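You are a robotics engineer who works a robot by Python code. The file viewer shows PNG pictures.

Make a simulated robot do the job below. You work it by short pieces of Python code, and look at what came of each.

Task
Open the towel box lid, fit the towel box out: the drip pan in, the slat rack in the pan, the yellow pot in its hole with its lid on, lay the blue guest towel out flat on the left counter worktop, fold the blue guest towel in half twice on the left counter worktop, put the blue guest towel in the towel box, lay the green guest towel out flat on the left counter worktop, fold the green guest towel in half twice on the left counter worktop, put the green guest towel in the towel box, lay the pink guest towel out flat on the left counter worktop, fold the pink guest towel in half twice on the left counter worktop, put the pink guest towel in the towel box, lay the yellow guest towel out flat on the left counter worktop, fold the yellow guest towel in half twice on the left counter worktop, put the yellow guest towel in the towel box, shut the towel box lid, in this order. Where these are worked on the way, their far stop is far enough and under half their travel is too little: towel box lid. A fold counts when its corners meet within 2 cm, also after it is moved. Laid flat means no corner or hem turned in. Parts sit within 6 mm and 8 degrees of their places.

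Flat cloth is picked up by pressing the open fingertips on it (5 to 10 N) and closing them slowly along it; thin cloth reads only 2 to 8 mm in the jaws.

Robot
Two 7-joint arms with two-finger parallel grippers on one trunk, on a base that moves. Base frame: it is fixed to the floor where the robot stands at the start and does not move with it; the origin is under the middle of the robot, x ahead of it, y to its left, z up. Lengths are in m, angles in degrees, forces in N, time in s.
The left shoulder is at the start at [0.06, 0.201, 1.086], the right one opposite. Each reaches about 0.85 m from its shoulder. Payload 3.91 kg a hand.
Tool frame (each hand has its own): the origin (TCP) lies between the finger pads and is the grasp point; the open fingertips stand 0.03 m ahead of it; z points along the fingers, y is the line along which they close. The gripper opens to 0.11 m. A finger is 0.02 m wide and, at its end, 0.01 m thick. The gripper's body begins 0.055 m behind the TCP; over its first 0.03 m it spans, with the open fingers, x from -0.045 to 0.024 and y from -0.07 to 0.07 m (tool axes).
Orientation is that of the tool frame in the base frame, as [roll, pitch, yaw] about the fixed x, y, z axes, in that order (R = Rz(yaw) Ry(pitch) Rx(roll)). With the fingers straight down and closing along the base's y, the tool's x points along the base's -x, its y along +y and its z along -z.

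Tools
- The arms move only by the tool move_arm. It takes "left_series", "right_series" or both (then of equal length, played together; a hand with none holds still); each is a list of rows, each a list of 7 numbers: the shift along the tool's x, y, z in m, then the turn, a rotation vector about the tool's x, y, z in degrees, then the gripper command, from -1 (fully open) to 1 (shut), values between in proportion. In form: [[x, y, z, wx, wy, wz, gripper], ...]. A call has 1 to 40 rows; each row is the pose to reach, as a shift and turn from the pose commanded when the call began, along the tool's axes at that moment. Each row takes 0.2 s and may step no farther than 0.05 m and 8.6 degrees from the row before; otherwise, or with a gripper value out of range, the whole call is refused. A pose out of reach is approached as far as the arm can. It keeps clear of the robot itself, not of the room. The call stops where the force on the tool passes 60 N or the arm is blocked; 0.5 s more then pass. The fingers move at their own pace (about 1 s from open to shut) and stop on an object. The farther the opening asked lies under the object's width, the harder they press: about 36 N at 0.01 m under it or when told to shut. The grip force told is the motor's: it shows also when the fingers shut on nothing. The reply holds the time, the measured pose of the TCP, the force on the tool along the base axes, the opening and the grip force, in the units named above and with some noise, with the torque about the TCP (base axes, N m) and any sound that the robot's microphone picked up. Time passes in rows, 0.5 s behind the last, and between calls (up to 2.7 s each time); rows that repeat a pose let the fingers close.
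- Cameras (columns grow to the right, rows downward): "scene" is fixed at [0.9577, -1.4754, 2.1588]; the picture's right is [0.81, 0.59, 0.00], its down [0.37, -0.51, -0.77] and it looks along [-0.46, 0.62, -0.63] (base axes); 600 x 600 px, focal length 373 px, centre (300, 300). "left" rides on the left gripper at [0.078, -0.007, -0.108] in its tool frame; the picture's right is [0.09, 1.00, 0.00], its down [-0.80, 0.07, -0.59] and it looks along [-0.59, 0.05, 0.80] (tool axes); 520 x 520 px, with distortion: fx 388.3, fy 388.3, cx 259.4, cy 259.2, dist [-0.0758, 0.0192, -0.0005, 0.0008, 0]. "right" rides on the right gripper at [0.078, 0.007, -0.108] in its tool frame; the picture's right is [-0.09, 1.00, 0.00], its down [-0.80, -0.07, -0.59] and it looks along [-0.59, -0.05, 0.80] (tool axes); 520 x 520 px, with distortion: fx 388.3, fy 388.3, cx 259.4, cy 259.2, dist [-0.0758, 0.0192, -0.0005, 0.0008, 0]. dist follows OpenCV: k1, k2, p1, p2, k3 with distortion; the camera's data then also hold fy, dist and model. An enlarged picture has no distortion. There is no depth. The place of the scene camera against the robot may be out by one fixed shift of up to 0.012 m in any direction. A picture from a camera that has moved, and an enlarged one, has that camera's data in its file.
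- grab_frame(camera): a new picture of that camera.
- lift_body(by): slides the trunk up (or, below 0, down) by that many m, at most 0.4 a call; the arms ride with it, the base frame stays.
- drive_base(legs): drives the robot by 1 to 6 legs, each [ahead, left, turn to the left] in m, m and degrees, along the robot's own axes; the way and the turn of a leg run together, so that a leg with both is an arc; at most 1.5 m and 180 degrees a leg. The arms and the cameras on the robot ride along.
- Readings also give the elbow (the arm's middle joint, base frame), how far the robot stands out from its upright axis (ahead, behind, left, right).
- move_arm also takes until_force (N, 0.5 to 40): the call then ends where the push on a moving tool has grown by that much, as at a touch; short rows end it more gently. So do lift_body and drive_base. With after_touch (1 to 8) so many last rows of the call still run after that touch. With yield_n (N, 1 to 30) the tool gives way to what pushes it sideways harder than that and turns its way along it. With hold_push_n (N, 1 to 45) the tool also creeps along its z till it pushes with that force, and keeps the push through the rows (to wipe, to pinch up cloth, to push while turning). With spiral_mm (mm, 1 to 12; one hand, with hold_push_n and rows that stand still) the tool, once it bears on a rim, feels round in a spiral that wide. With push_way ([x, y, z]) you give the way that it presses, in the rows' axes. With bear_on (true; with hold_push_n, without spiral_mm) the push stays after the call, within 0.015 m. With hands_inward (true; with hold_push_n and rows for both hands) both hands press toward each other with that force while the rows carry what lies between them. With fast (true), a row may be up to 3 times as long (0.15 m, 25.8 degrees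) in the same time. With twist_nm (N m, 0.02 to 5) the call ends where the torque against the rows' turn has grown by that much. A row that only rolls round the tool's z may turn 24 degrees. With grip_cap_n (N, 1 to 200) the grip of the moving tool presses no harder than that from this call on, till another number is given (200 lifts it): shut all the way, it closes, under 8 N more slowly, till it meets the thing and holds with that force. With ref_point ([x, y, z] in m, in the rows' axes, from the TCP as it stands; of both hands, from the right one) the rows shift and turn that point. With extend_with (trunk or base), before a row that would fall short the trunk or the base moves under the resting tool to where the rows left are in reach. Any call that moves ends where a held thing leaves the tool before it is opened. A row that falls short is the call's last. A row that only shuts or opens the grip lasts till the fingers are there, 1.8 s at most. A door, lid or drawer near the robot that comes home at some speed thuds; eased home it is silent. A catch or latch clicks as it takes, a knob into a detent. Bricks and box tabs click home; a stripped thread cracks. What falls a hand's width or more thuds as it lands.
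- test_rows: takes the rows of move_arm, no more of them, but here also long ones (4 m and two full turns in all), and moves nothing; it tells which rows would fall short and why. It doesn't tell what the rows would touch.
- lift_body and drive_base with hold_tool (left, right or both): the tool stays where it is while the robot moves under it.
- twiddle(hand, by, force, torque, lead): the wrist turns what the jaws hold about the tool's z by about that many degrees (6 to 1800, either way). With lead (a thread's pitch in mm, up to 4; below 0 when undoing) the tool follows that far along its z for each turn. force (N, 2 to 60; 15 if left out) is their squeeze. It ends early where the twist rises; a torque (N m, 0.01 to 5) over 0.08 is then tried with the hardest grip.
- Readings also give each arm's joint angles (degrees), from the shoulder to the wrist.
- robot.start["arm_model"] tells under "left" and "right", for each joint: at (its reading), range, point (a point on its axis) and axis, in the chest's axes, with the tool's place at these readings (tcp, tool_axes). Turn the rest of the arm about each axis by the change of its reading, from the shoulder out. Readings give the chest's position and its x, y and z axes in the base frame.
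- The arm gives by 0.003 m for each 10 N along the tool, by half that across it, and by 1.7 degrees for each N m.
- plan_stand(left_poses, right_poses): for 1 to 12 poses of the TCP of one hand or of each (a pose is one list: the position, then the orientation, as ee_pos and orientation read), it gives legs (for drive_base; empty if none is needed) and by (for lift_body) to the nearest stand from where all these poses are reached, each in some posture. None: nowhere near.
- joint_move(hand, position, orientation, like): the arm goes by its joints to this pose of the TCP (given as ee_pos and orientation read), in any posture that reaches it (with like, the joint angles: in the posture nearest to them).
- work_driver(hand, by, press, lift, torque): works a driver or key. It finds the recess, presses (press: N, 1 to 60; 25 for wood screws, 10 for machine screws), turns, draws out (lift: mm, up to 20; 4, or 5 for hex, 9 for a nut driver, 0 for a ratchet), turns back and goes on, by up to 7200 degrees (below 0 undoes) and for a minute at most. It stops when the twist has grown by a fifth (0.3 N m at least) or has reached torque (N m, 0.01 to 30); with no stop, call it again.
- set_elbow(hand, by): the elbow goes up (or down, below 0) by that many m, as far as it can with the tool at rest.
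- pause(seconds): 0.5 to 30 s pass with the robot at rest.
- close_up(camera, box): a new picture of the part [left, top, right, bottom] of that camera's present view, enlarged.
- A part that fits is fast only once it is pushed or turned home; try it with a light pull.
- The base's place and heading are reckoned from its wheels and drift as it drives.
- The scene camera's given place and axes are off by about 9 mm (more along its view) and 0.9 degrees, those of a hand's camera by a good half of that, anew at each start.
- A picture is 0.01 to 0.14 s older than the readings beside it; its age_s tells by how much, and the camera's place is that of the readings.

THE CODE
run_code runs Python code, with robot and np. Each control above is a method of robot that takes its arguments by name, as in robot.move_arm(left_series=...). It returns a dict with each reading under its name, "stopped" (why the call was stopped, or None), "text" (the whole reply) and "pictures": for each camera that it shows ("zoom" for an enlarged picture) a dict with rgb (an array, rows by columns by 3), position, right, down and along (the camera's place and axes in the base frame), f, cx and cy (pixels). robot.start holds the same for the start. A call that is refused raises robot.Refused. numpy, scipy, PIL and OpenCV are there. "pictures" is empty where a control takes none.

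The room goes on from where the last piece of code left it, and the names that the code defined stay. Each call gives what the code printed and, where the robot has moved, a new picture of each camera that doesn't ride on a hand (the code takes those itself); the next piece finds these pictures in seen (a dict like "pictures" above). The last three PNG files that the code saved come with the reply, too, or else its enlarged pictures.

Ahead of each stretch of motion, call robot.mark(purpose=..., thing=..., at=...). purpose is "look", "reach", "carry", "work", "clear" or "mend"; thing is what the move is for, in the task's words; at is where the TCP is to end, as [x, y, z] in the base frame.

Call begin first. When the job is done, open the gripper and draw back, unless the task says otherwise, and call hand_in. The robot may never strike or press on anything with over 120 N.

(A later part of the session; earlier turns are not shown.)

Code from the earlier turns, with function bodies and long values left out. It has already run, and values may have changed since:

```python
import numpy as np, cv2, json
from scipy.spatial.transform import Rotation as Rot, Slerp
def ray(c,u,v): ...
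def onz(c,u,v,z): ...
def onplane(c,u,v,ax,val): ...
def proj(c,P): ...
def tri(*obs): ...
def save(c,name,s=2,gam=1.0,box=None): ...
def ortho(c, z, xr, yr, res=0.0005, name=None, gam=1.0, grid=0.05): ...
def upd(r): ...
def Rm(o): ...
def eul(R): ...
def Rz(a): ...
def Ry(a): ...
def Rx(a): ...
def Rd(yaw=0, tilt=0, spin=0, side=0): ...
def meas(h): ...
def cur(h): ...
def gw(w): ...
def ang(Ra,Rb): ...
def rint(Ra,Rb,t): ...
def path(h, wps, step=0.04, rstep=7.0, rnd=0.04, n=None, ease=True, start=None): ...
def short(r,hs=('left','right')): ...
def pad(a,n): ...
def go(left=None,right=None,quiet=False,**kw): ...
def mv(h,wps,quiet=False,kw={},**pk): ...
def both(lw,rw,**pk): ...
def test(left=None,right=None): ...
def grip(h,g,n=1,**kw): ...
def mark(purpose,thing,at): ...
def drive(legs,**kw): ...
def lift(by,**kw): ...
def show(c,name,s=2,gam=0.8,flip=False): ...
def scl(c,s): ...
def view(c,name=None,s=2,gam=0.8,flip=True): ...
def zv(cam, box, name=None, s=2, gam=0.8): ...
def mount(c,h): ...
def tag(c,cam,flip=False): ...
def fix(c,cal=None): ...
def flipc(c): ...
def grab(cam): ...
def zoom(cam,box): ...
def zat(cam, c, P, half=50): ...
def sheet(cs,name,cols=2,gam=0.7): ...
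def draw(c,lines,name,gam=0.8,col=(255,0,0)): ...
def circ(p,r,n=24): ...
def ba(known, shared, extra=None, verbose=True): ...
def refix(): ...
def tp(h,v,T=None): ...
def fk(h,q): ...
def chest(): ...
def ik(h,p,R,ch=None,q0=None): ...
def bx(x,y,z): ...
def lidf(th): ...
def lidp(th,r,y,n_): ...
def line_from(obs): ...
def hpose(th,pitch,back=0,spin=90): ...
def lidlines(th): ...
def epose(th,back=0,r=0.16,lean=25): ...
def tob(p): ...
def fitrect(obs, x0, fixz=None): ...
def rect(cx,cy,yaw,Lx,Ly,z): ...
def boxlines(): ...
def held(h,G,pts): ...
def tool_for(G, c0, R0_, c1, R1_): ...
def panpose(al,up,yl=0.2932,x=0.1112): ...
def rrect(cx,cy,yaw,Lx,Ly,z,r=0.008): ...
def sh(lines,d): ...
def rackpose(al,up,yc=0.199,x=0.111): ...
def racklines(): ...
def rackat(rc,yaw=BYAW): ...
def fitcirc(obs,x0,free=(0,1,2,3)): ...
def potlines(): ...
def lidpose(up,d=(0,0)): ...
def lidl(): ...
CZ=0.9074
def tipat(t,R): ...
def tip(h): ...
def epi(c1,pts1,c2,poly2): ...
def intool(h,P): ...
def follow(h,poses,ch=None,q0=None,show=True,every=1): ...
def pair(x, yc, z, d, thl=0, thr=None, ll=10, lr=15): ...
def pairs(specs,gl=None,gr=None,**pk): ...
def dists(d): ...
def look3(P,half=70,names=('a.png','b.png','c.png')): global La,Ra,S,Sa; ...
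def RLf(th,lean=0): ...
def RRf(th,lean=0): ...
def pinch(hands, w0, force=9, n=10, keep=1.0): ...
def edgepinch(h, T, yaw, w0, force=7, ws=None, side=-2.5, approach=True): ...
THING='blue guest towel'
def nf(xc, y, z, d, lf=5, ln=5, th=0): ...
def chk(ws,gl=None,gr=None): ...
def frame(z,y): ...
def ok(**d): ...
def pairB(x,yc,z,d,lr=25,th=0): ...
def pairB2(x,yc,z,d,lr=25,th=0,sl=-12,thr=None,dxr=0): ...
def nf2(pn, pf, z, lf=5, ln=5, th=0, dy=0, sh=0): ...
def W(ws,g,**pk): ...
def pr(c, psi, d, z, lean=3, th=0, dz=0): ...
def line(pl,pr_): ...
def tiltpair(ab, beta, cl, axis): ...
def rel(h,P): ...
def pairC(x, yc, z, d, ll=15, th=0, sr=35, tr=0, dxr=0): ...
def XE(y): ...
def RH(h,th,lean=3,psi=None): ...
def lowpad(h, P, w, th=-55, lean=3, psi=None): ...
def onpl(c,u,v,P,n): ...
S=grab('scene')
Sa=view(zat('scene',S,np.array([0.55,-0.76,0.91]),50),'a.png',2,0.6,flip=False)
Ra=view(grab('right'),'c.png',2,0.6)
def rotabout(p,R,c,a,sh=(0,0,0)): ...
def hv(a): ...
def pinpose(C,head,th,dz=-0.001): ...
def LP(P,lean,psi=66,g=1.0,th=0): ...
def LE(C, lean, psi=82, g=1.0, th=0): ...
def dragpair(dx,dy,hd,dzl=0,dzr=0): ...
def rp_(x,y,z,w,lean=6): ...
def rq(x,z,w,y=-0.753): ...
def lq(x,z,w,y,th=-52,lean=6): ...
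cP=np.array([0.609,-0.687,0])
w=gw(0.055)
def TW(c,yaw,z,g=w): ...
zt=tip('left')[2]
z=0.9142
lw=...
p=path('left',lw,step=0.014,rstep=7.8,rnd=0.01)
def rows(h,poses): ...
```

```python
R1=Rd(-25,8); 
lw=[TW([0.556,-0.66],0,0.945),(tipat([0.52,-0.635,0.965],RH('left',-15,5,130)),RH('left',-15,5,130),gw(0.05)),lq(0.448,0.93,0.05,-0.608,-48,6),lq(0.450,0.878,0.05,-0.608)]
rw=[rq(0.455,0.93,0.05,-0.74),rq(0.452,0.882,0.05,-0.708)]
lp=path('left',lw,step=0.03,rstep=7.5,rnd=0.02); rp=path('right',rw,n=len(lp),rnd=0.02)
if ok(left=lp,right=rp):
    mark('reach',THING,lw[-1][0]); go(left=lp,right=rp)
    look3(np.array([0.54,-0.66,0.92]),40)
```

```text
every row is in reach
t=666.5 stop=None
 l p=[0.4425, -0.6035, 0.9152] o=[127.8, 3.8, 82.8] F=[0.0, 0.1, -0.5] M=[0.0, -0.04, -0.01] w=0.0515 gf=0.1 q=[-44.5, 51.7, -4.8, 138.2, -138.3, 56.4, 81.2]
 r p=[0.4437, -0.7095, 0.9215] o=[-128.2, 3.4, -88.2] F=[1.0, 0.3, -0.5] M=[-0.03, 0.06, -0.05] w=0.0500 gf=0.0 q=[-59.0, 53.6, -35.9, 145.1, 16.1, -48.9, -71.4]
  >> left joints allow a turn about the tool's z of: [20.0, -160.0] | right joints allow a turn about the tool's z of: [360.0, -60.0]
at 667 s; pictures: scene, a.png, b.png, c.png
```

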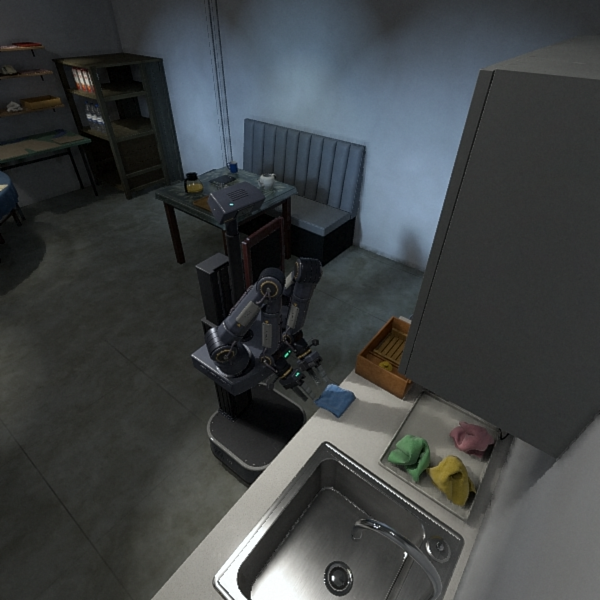

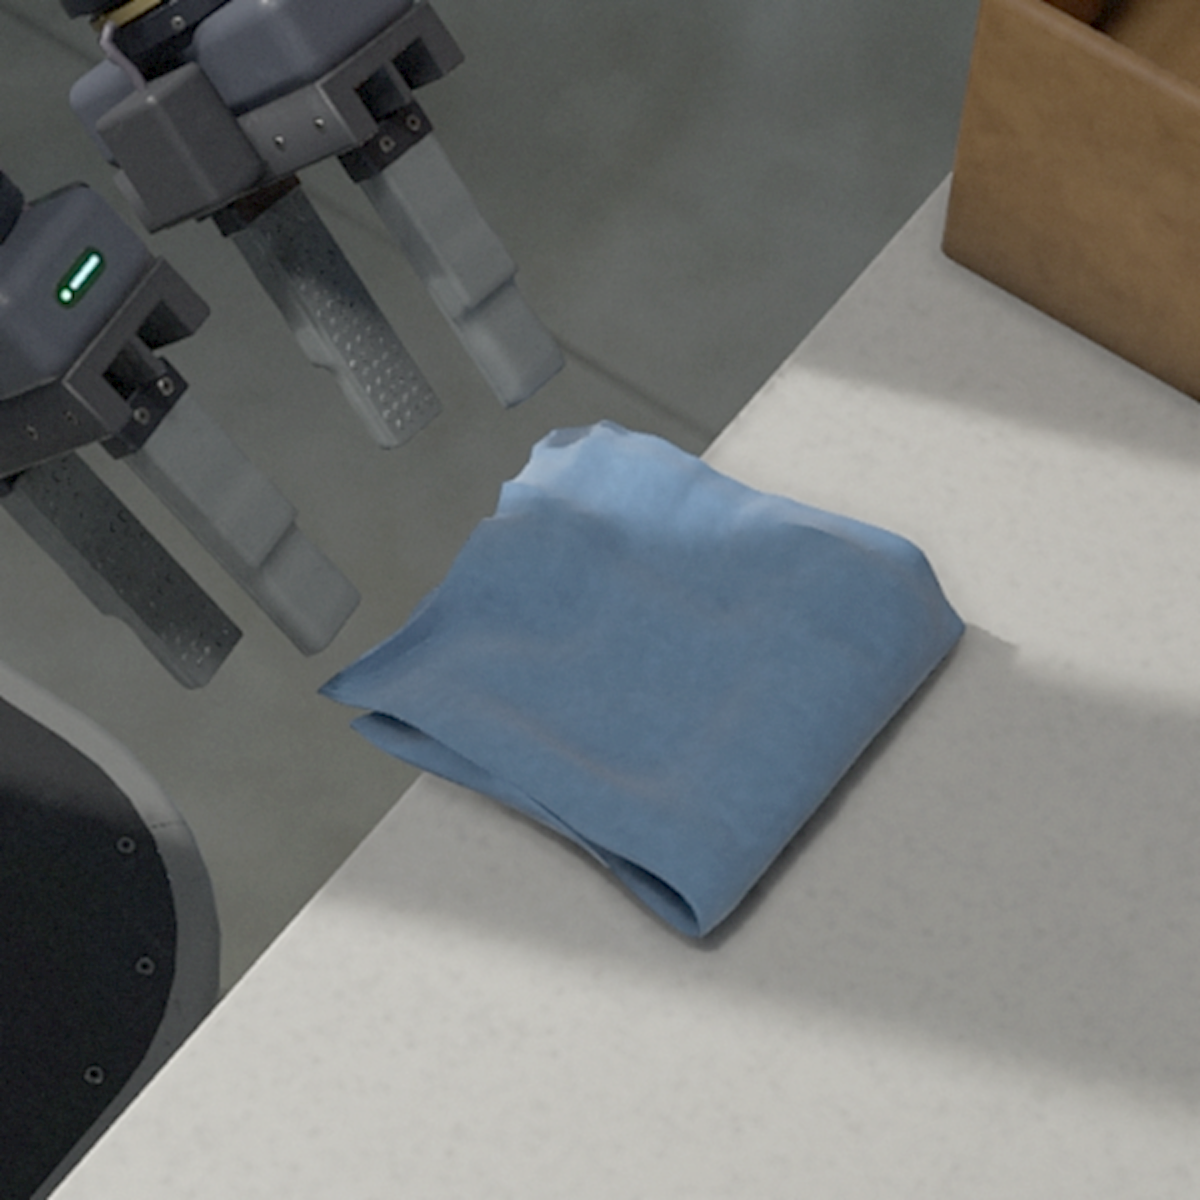

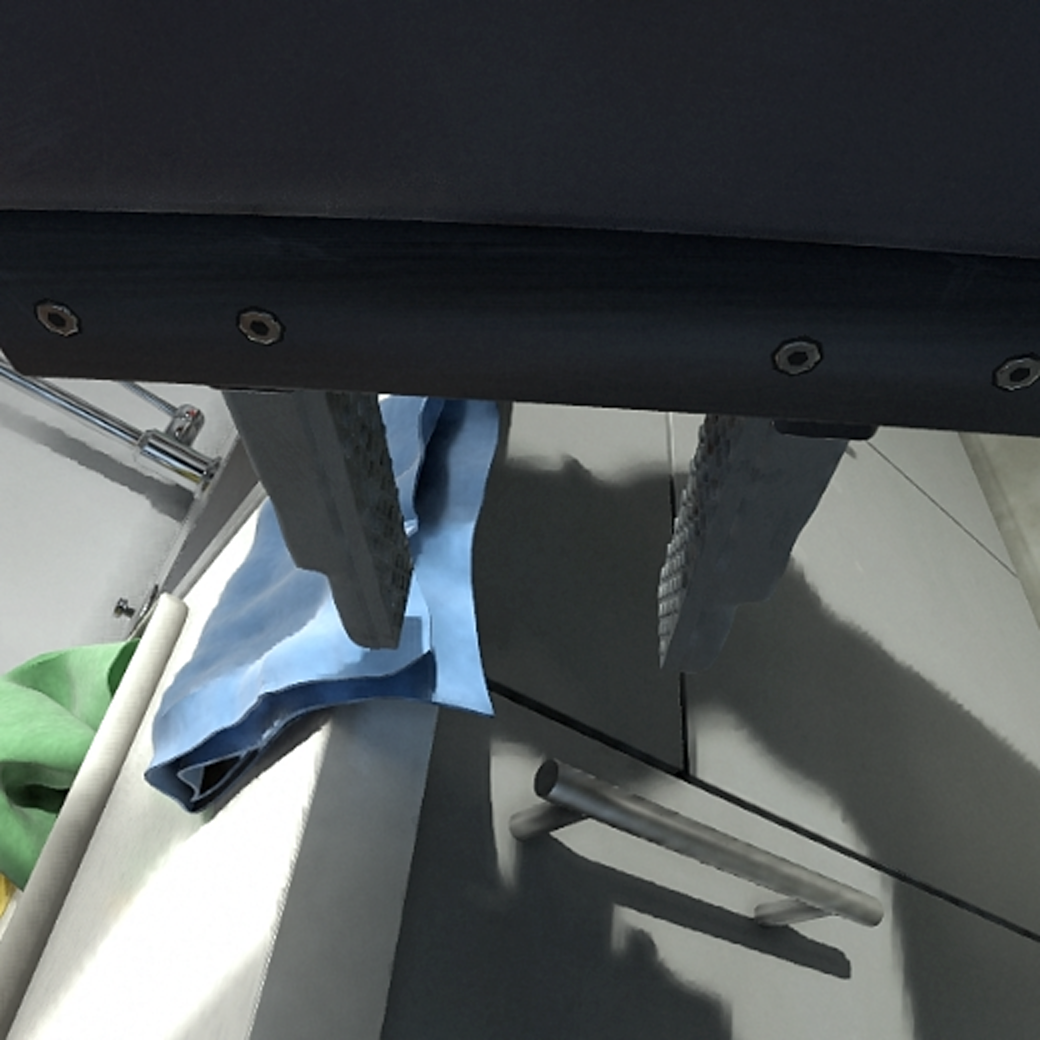

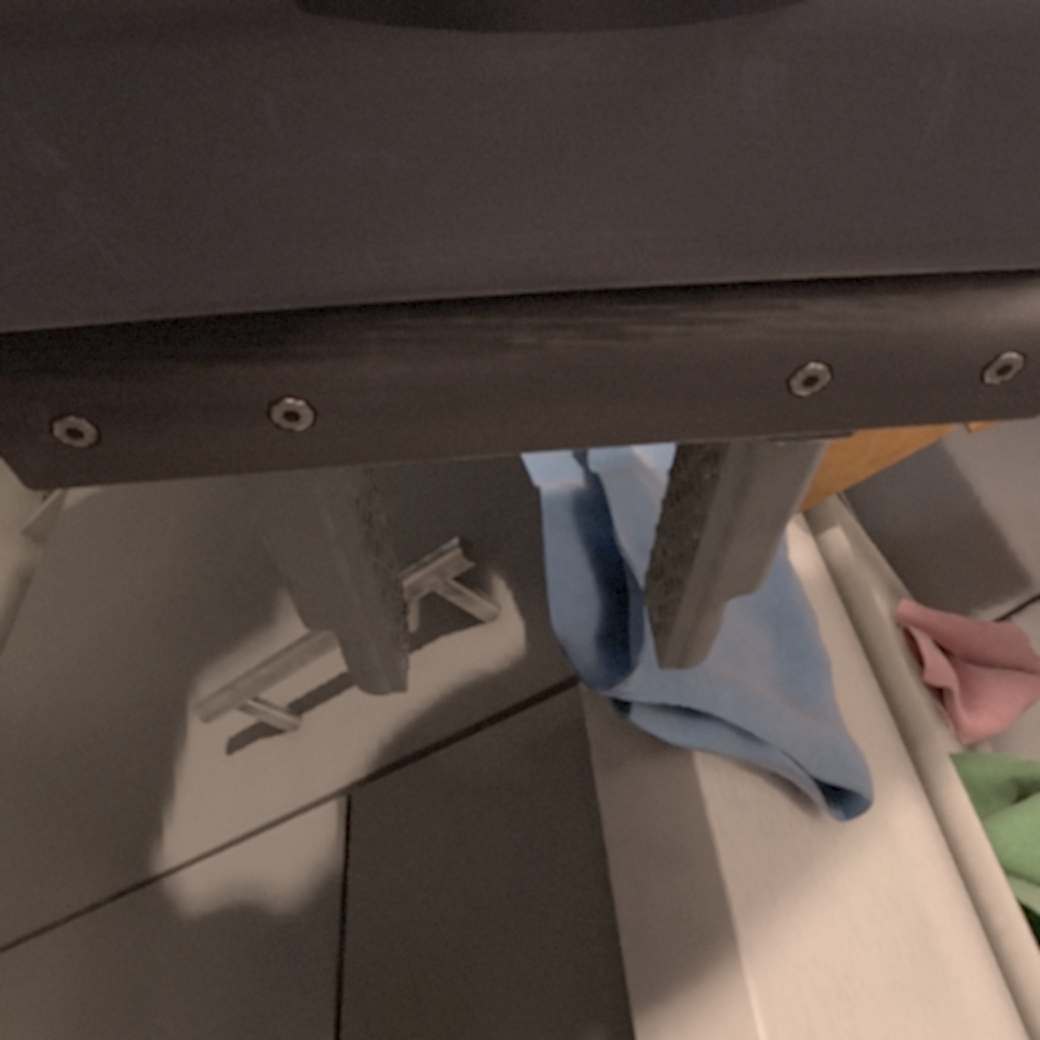

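```python
Lz=zv('left',[290,560,530,800],'b.png',2,0.7)
Rz_=zv('right',[520,600,720,800],'c.png',2,0.45)
Sz=view(zat('scene',S,np.array([0.51,-0.61,0.91]),12),'a.png',2,0.7,flip=False)
print('F1',tri((Ra,603,692),(Sa,317,691)),'F2',tri((Ra,620,715),(Sa,351,727)))
```

```text
F1 (array([ 0.488 , -0.7169,  0.9048]), [0.0036, 0.0036]) F2 (array([ 0.5001, -0.7179,  0.9011]), [0.0042, 0.0042])
at 667 s; pictures: b.png, c.png, a.png
```

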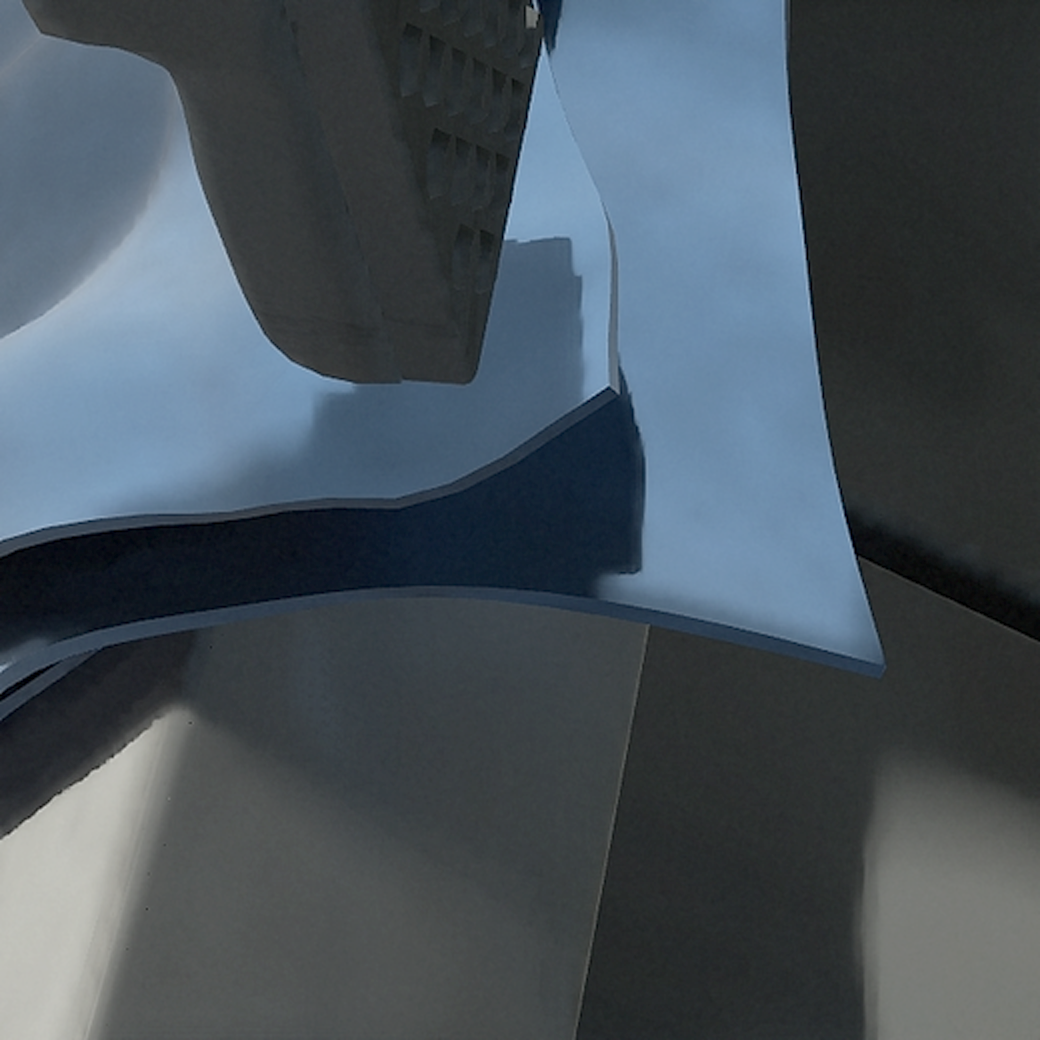

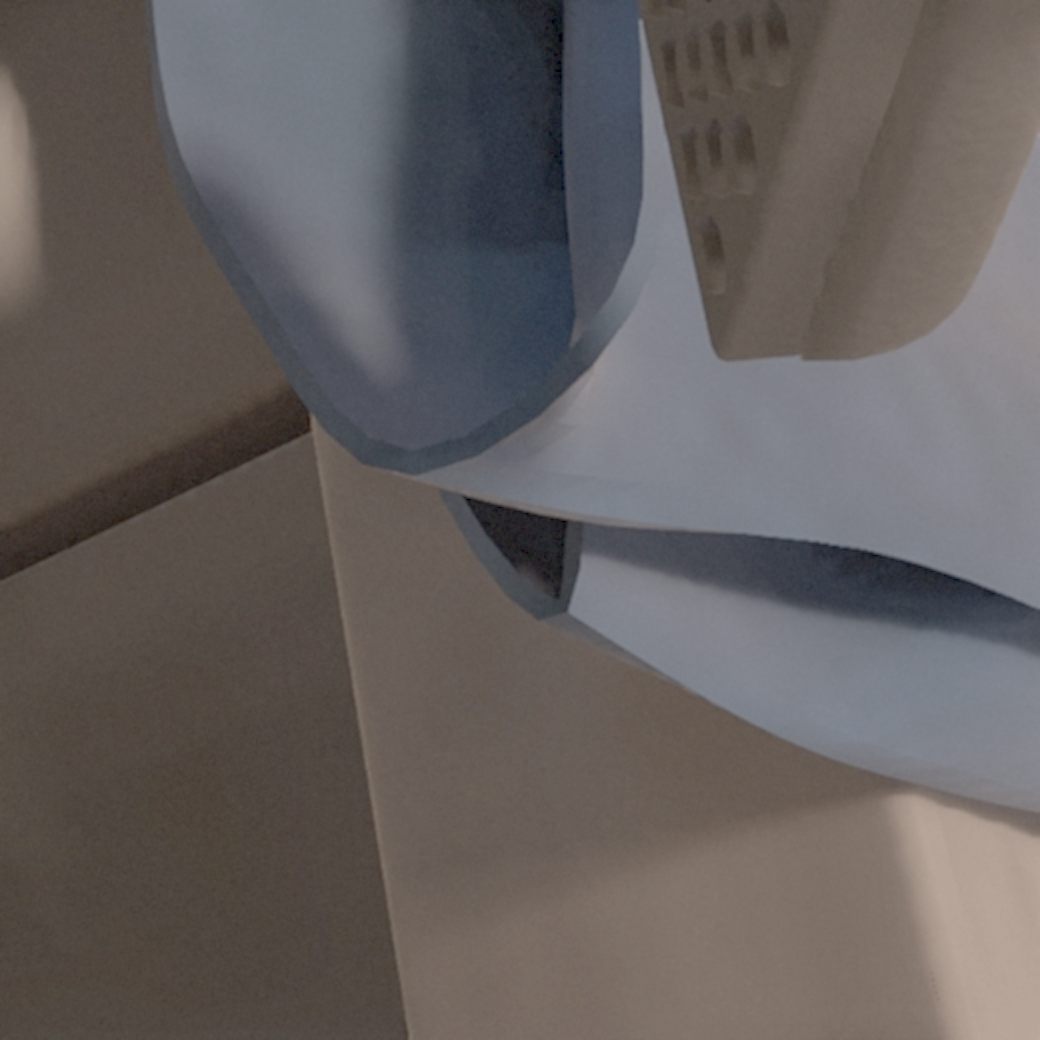

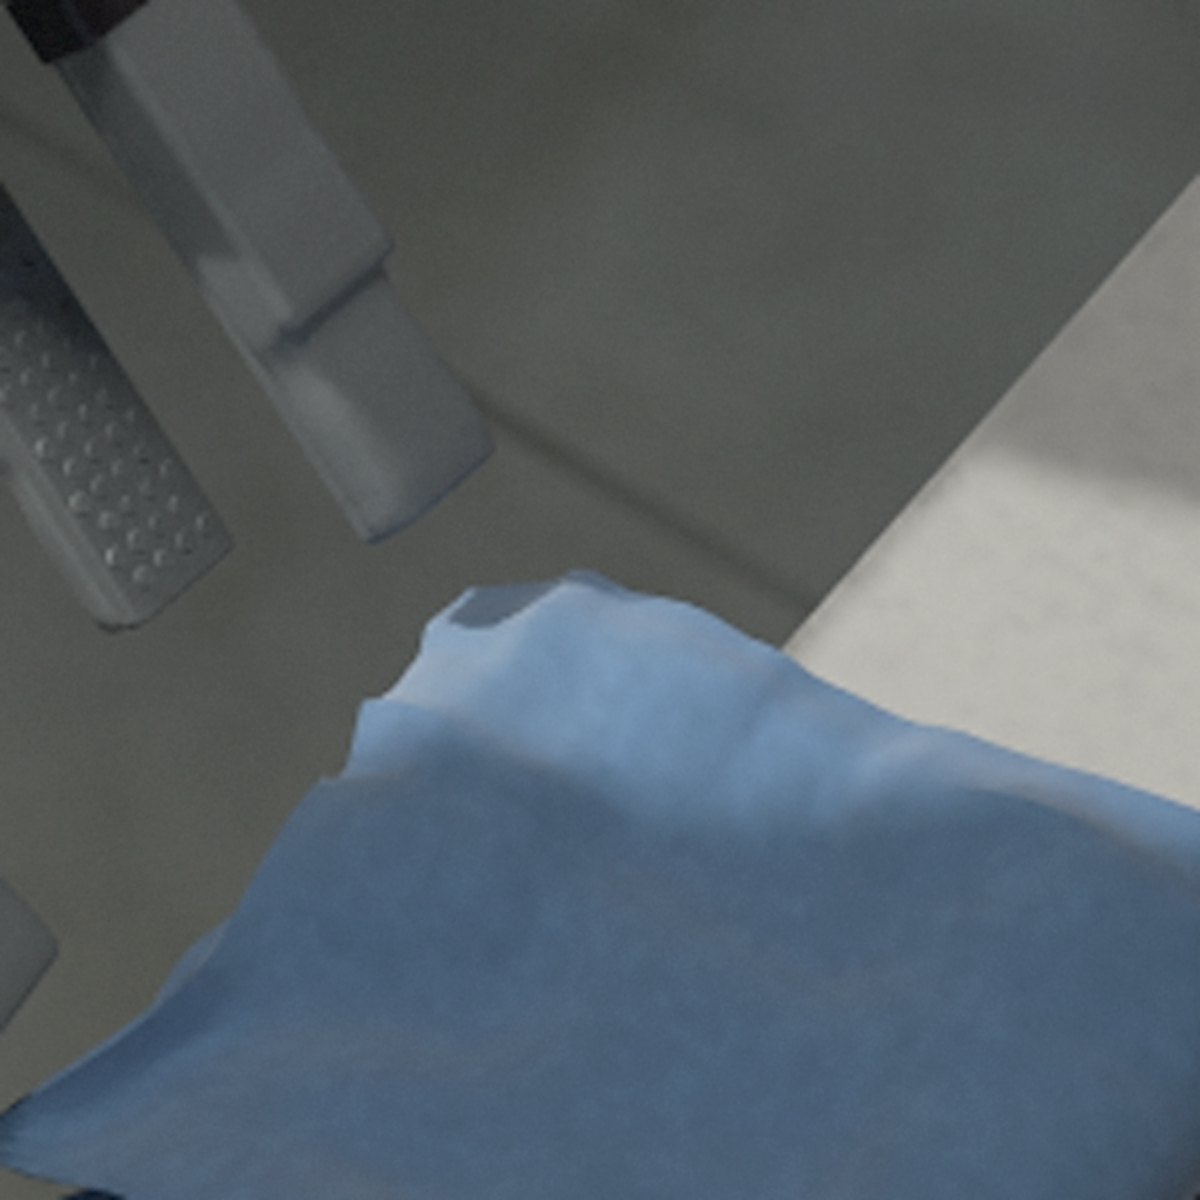

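```python
print('B',tri((Lz,883,667),(Sz,470,588)),'A',tri((Lz,613,390),(Sz,575,572)))
for y in (-0.598,-0.601,-0.604): print(y,onpl(Lz,883,667,np.array([0,y,0]),np.array([0,1,0])),onpl(Lz,613,390,np.array([0,y-0.005,0]),np.array([0,1,0])))
Lw=zv('left',[120,660,380,920],'b.png',2,0.7)
```

```text
B (array([ 0.488 , -0.5997,  0.8881]), [0.0012, 0.0012]) A (array([ 0.4994, -0.6075,  0.9047]), [0.0064, 0.0064])
-0.598 [ 0.4875 -0.598   0.8893] [ 0.4833 -0.603   0.9096]
-0.601 [ 0.4918 -0.601   0.8863] [ 0.4872 -0.606   0.9074]
-0.604 [ 0.496  -0.604   0.8834] [ 0.4911 -0.609   0.9053]
at 667 s; pictures: b.png
```

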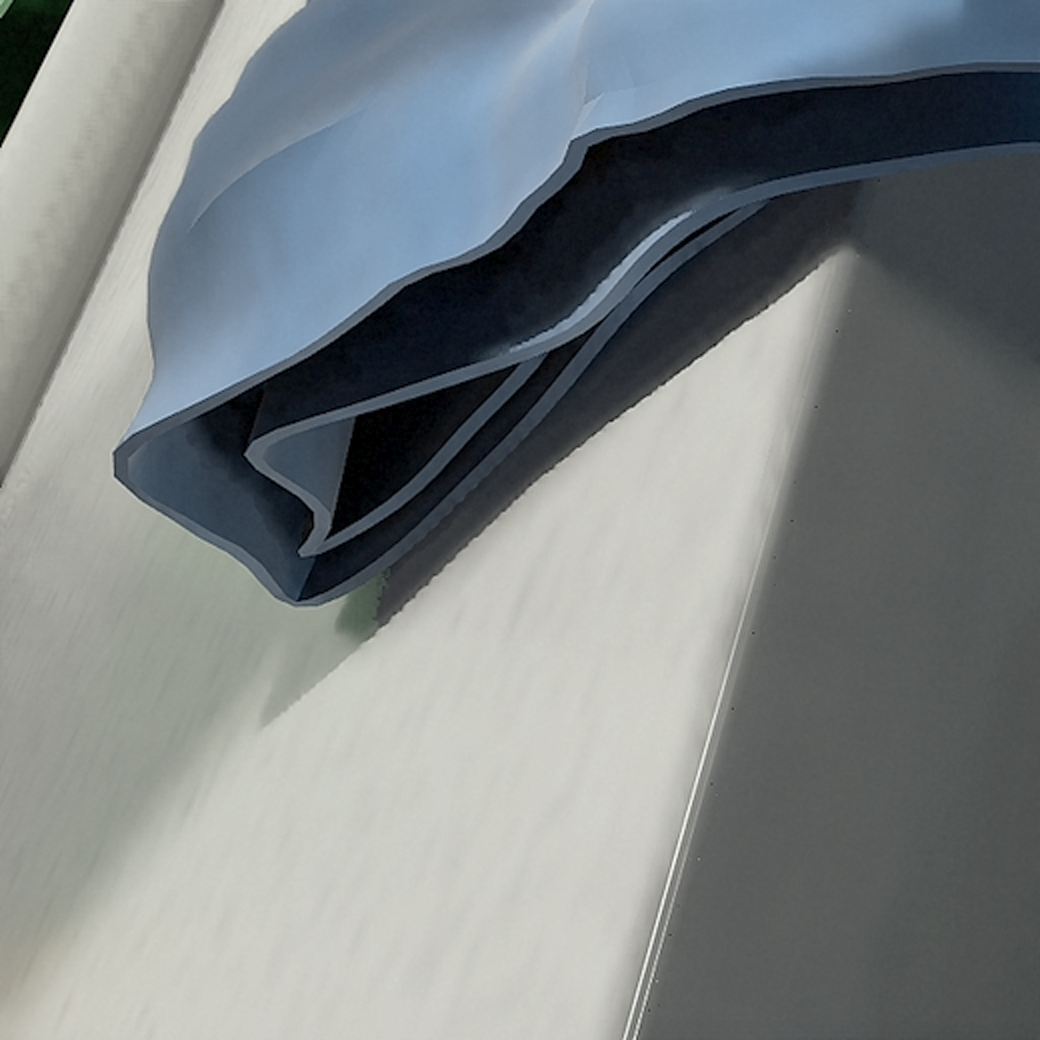

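```python
yl,yr=-0.611,-0.706
lw=[lq(0.470,0.872,0.06,yl),lq(0.495,0.873,0.06,yl),lq(0.4965,0.90,0.05,yl),lq(0.497,0.921,0.04,yl)]
rw=[rq(0.470,0.880,0.06,yr),rq(0.490,0.882,0.06,yr),rq(0.492,0.90,0.05,yr),rq(0.494,0.921,0.04,yr)]
d=both(lw,rw,step=0.012,rnd=0.005)
if ok(**d):
    mark('work',THING,lw[-1][0]); go(**d)
    look3(np.array([0.54,-0.66,0.92]),40)
    Lz=zv('left',[400,520,720,840],'b.png',2,0.6)
    Rz_=zv('right',[380,500,740,860],'c.png',2,0.45)
```

```text
every row is in reach
t=669.1 stop=None
 l p=[0.4864, -0.607, 0.9548] o=[127.9, 3.6, 82.7] F=[-0.3, 0.1, -0.2] M=[0.01, -0.05, 0.01] w=0.0389 gf=0.1 q=[-44.4, 42.8, -9.2, 132.4, -135.0, 44.1, 70.0]
 r p=[0.4827, -0.7079, 0.9561] o=[-128.0, 3.7, -88.2] F=[1.2, 0.3, -0.8] M=[-0.04, 0.05, -0.07] w=0.0414 gf=0.0 q=[-60.7, 45.3, -41.9, 139.1, 13.4, -36.3, -76.4]
  >> left joints allow a turn about the tool's z of: [130.0, -160.0] | right joints allow a turn about the tool's z of: [150.0, -120.0]
at 669 s; pictures: scene, a.png, b.png, c.png
```

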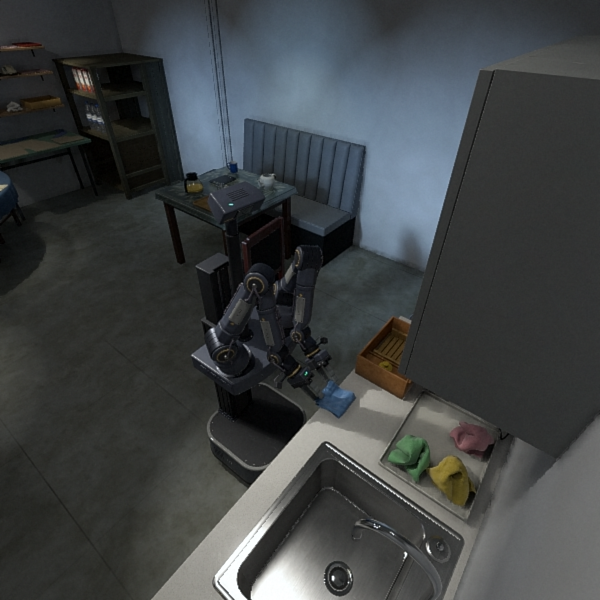

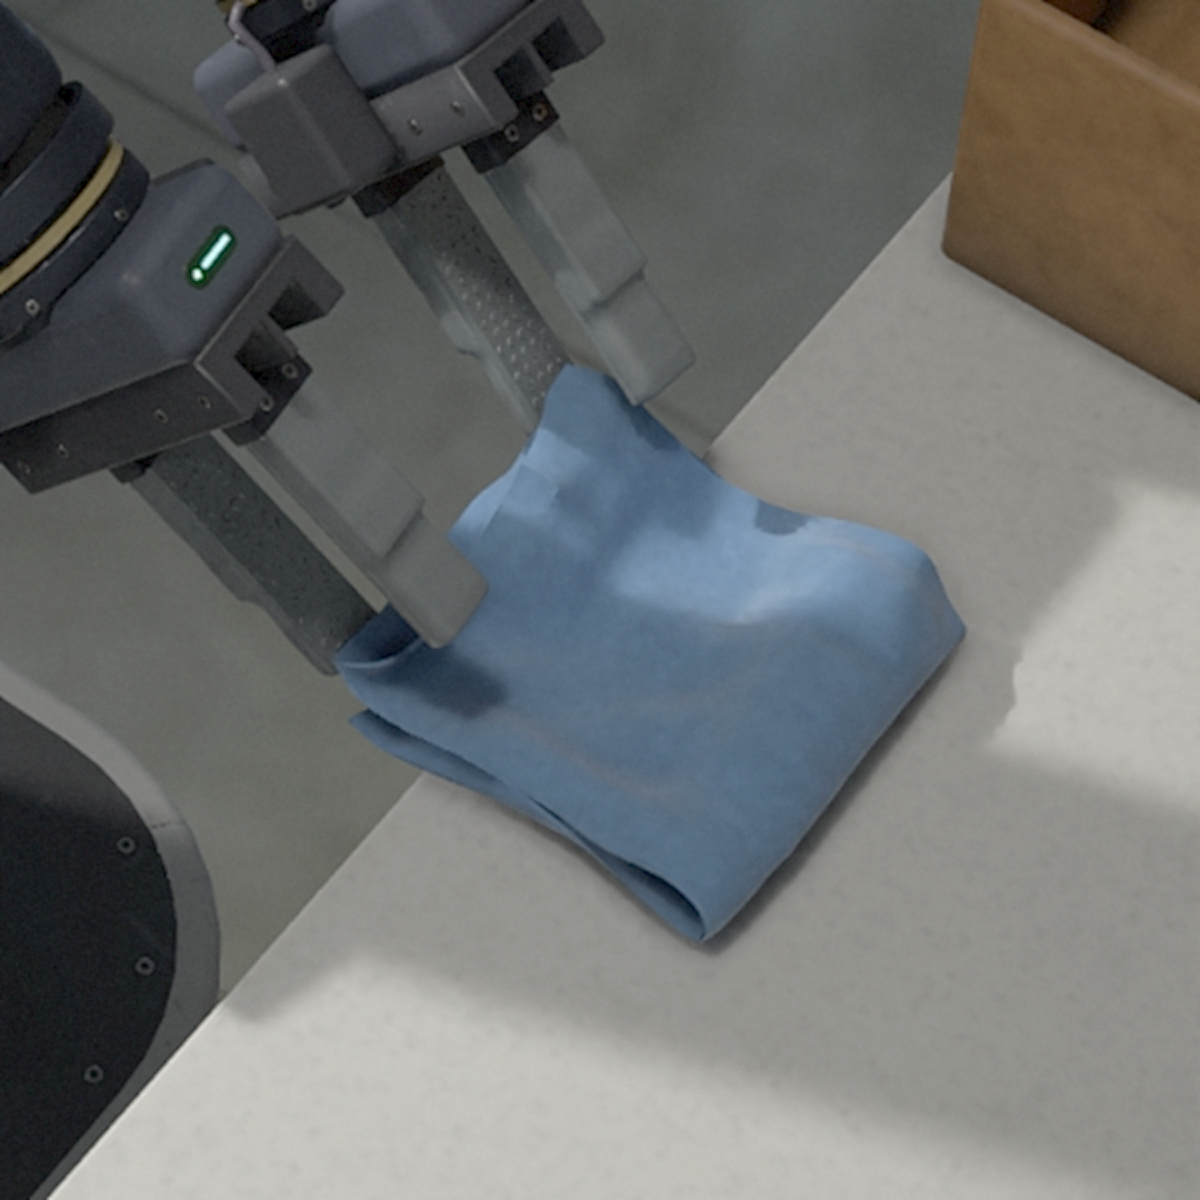

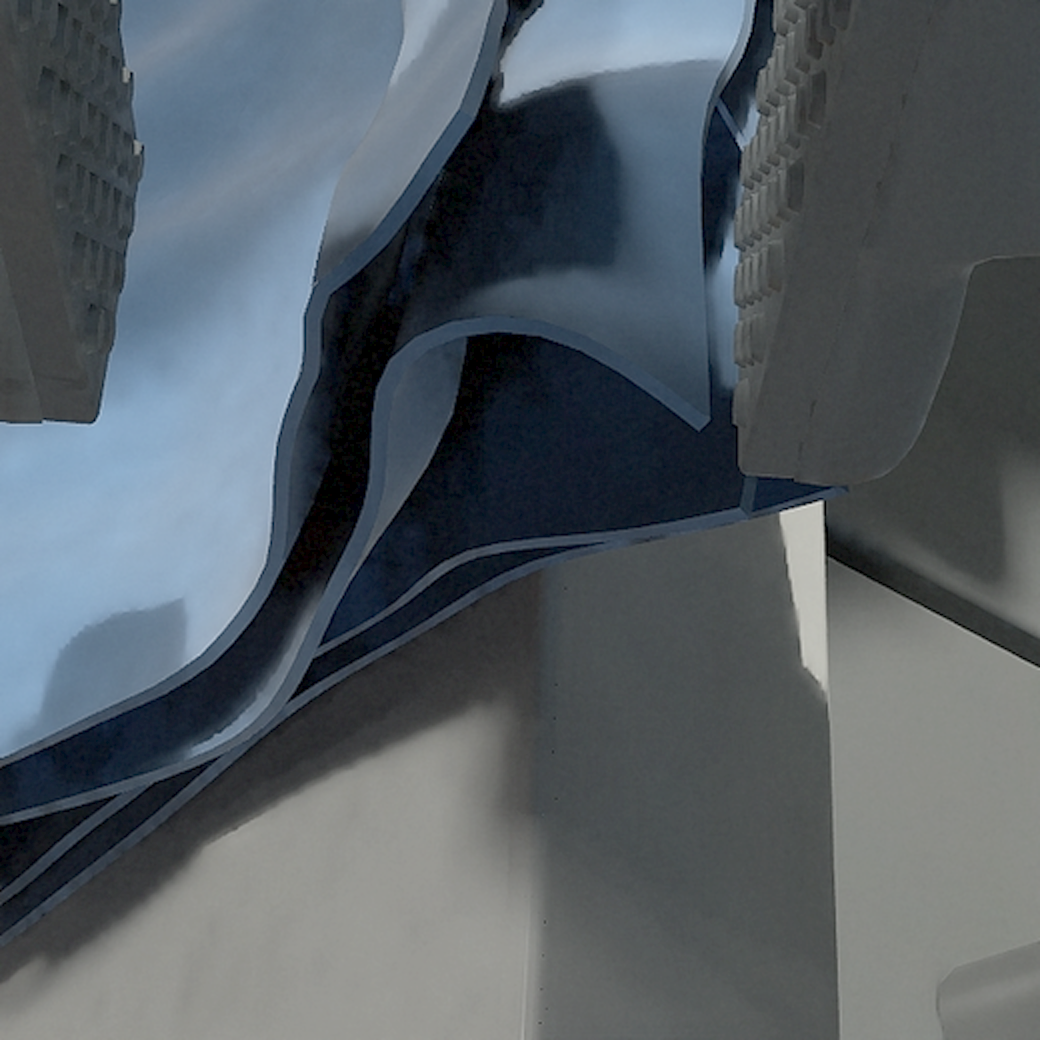

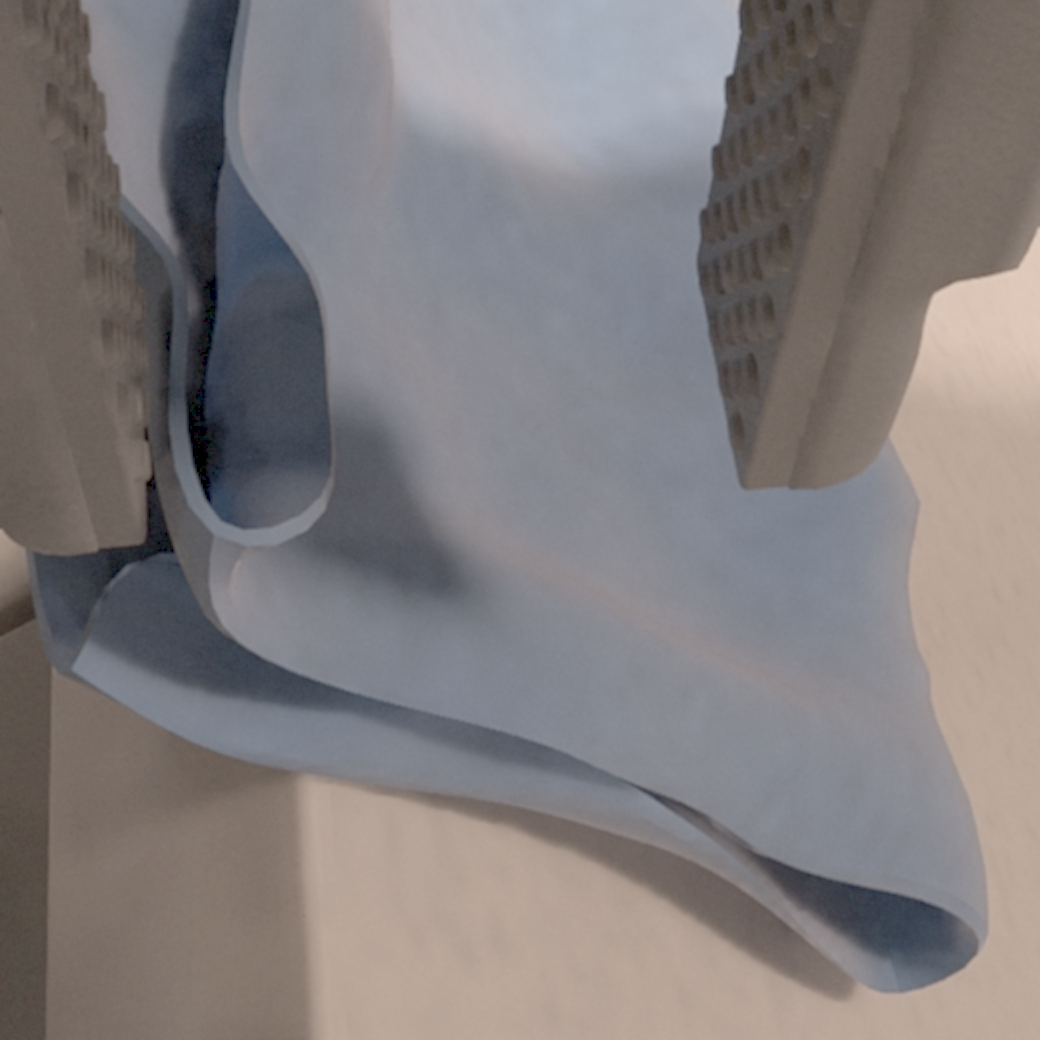

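```python
lw=[lq(0.4865,0.929,0.04,yl-0.001,-58)]
mark('work',THING,lw[-1][0]); go(left=path('left',lw,n=4),quiet=True)
Lz=zv('left',[400,480,720,800],'a.png',2,0.6)
lw=[lq(0.501,0.921,0.04,yl-0.001,-60)]
rw=[rq(0.500,0.918,0.04,yr)]
go(left=path('left',lw,n=4),right=path('right',rw,n=4))
Lz=zv('left',[400,480,720,800],'b.png',2,0.6)
Rz_=zv('right',[380,500,740,860],'c.png',2,0.45)
```

```text
t=671.6 stop=None
 l p=[0.4857, -0.6073, 0.9522] o=[119.6, 3.0, 82.2] F=[-0.1, 0.3, 0.0] M=[0.0, -0.01, -0.03] w=0.0389 gf=0.2 q=[-45.4, 48.6, -9.2, 134.6, -141.1, 57.5, 78.5]
 r p=[0.4886, -0.7083, 0.9532] o=[-128.1, 3.7, -88.2] F=[0.9, 0.6, -0.5] M=[-0.06, 0.05, -0.08] w=0.0414 gf=0.1 q=[-59.5, 45.9, -41.5, 138.1, 12.7, -36.3, -76.1]
  >> left joints allow a turn about the tool's z of: [80.0, -160.0] | right joints allow a turn about the tool's z of: [150.0, -100.0]
at 672 s; pictures: scene, a.png, b.png, c.png
```

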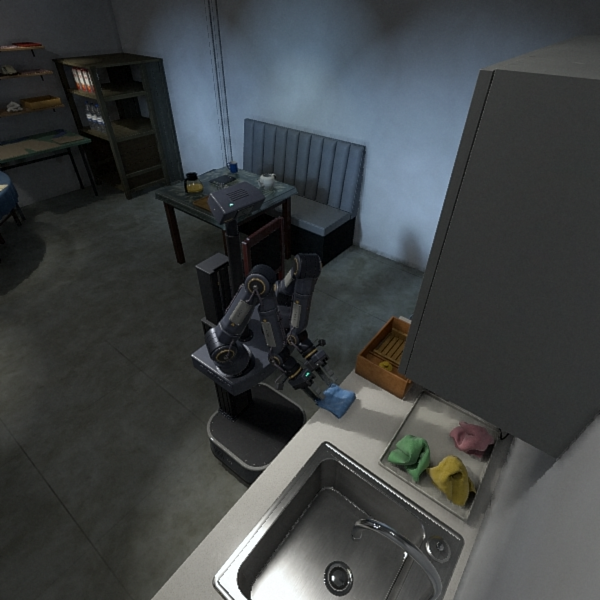

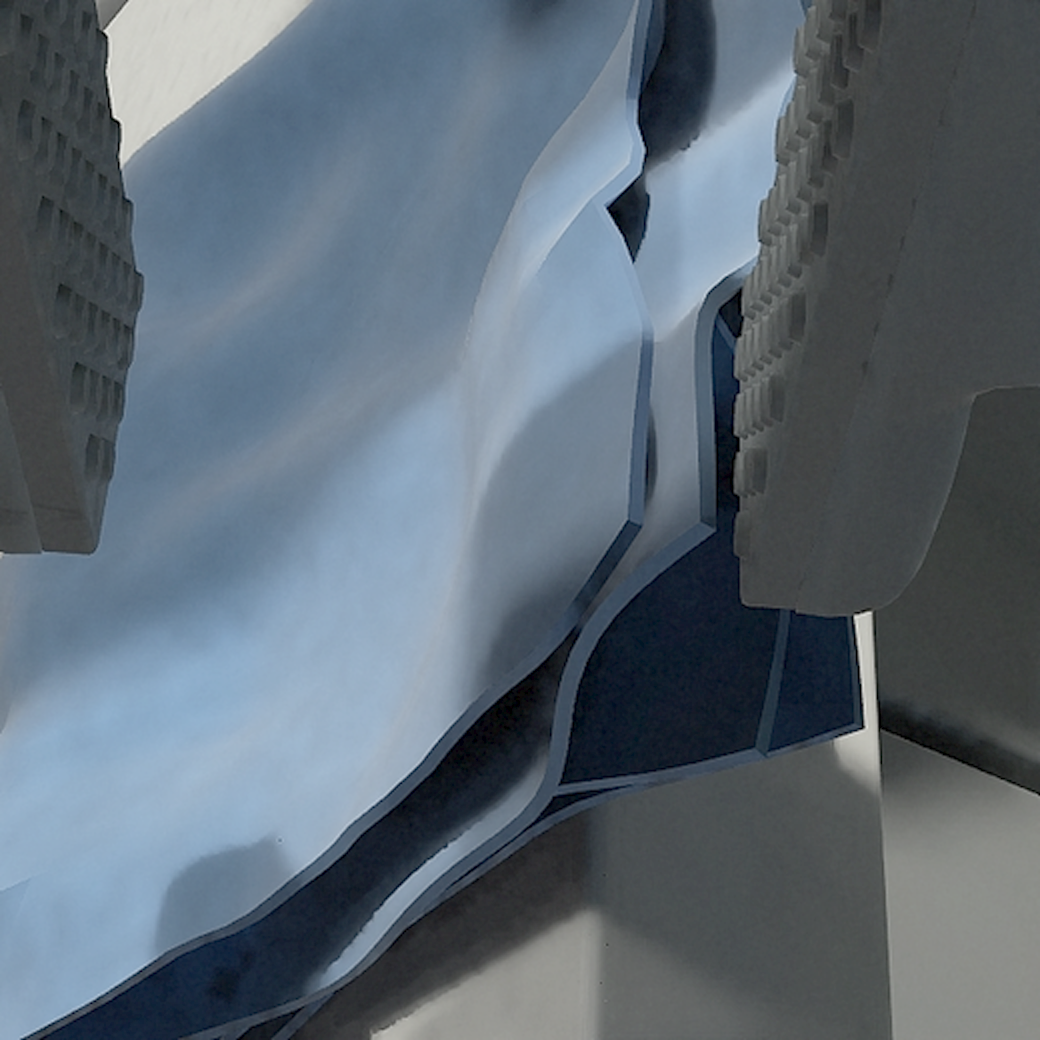

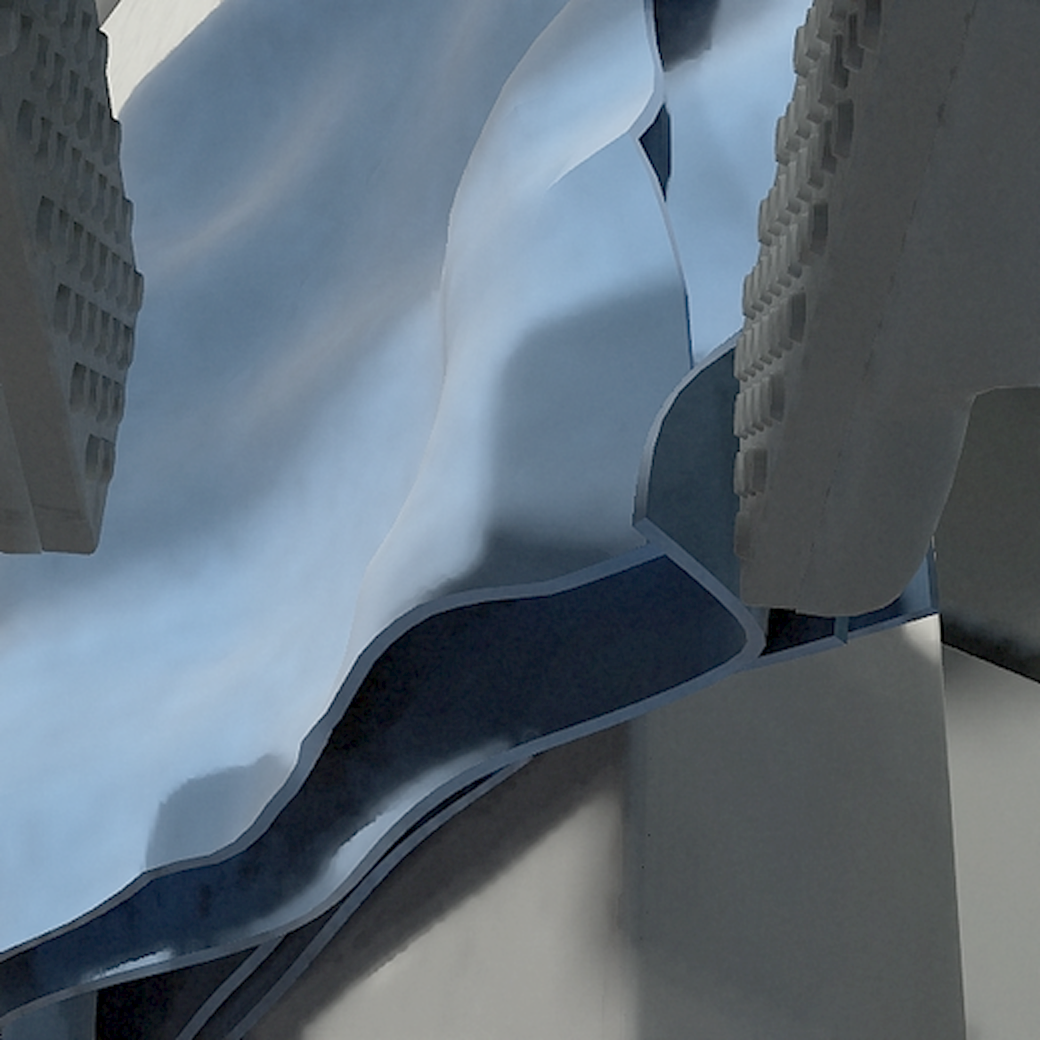

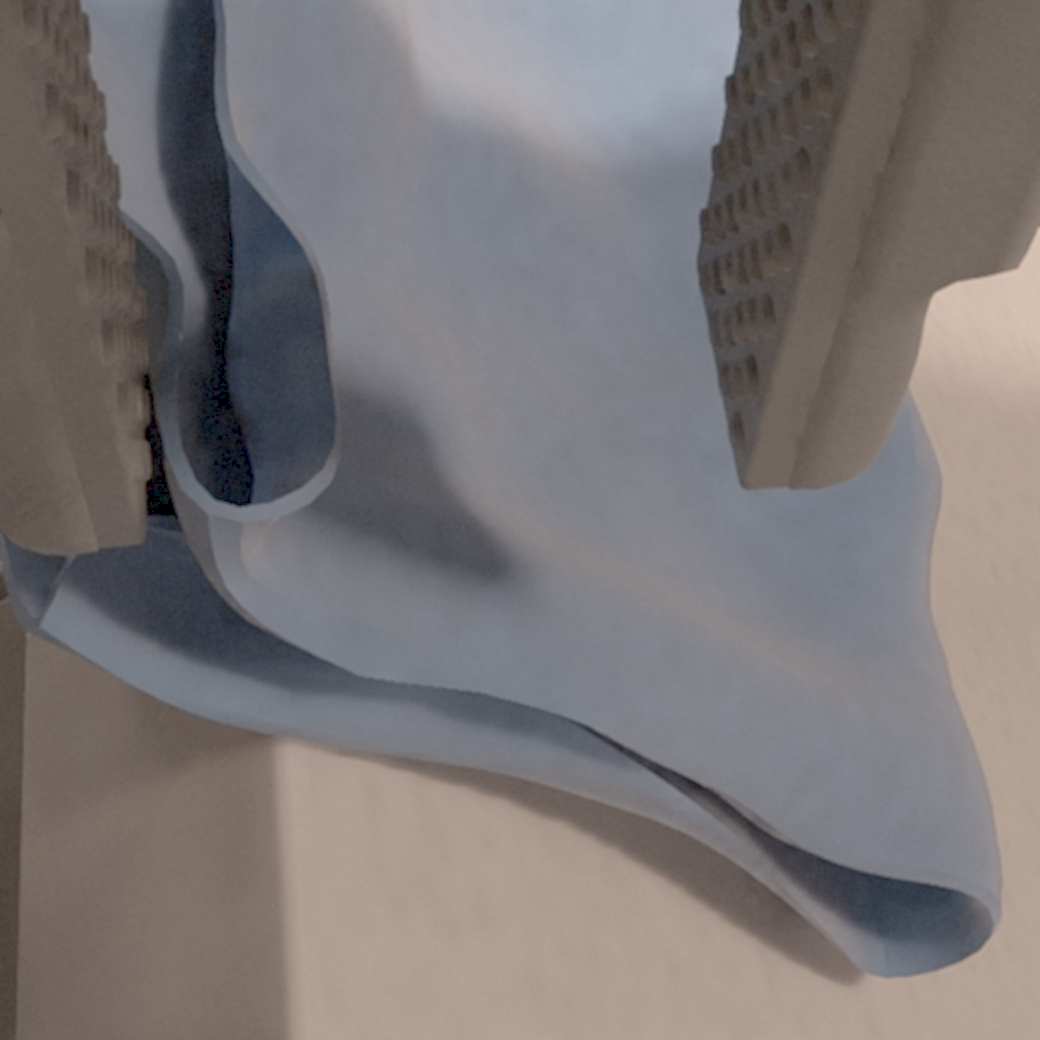

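```python
lw=[lq(0.500,0.926,0.04,yl-0.001,-58),lq(0.507,0.929,0.034,yl-0.001,-55)]
rw=[rq(0.502,0.919,0.034,yr)]
go(left=path('left',lw,n=4),right=path('right',rw,n=4),quiet=True)
Lz=zv('left',[400,480,720,800],'b.png',2,0.6)
Rz_=zv('right',[380,500,740,860],'c.png',2,0.45)
```

```text
at 673 s; pictures: scene, b.png, c.png
```

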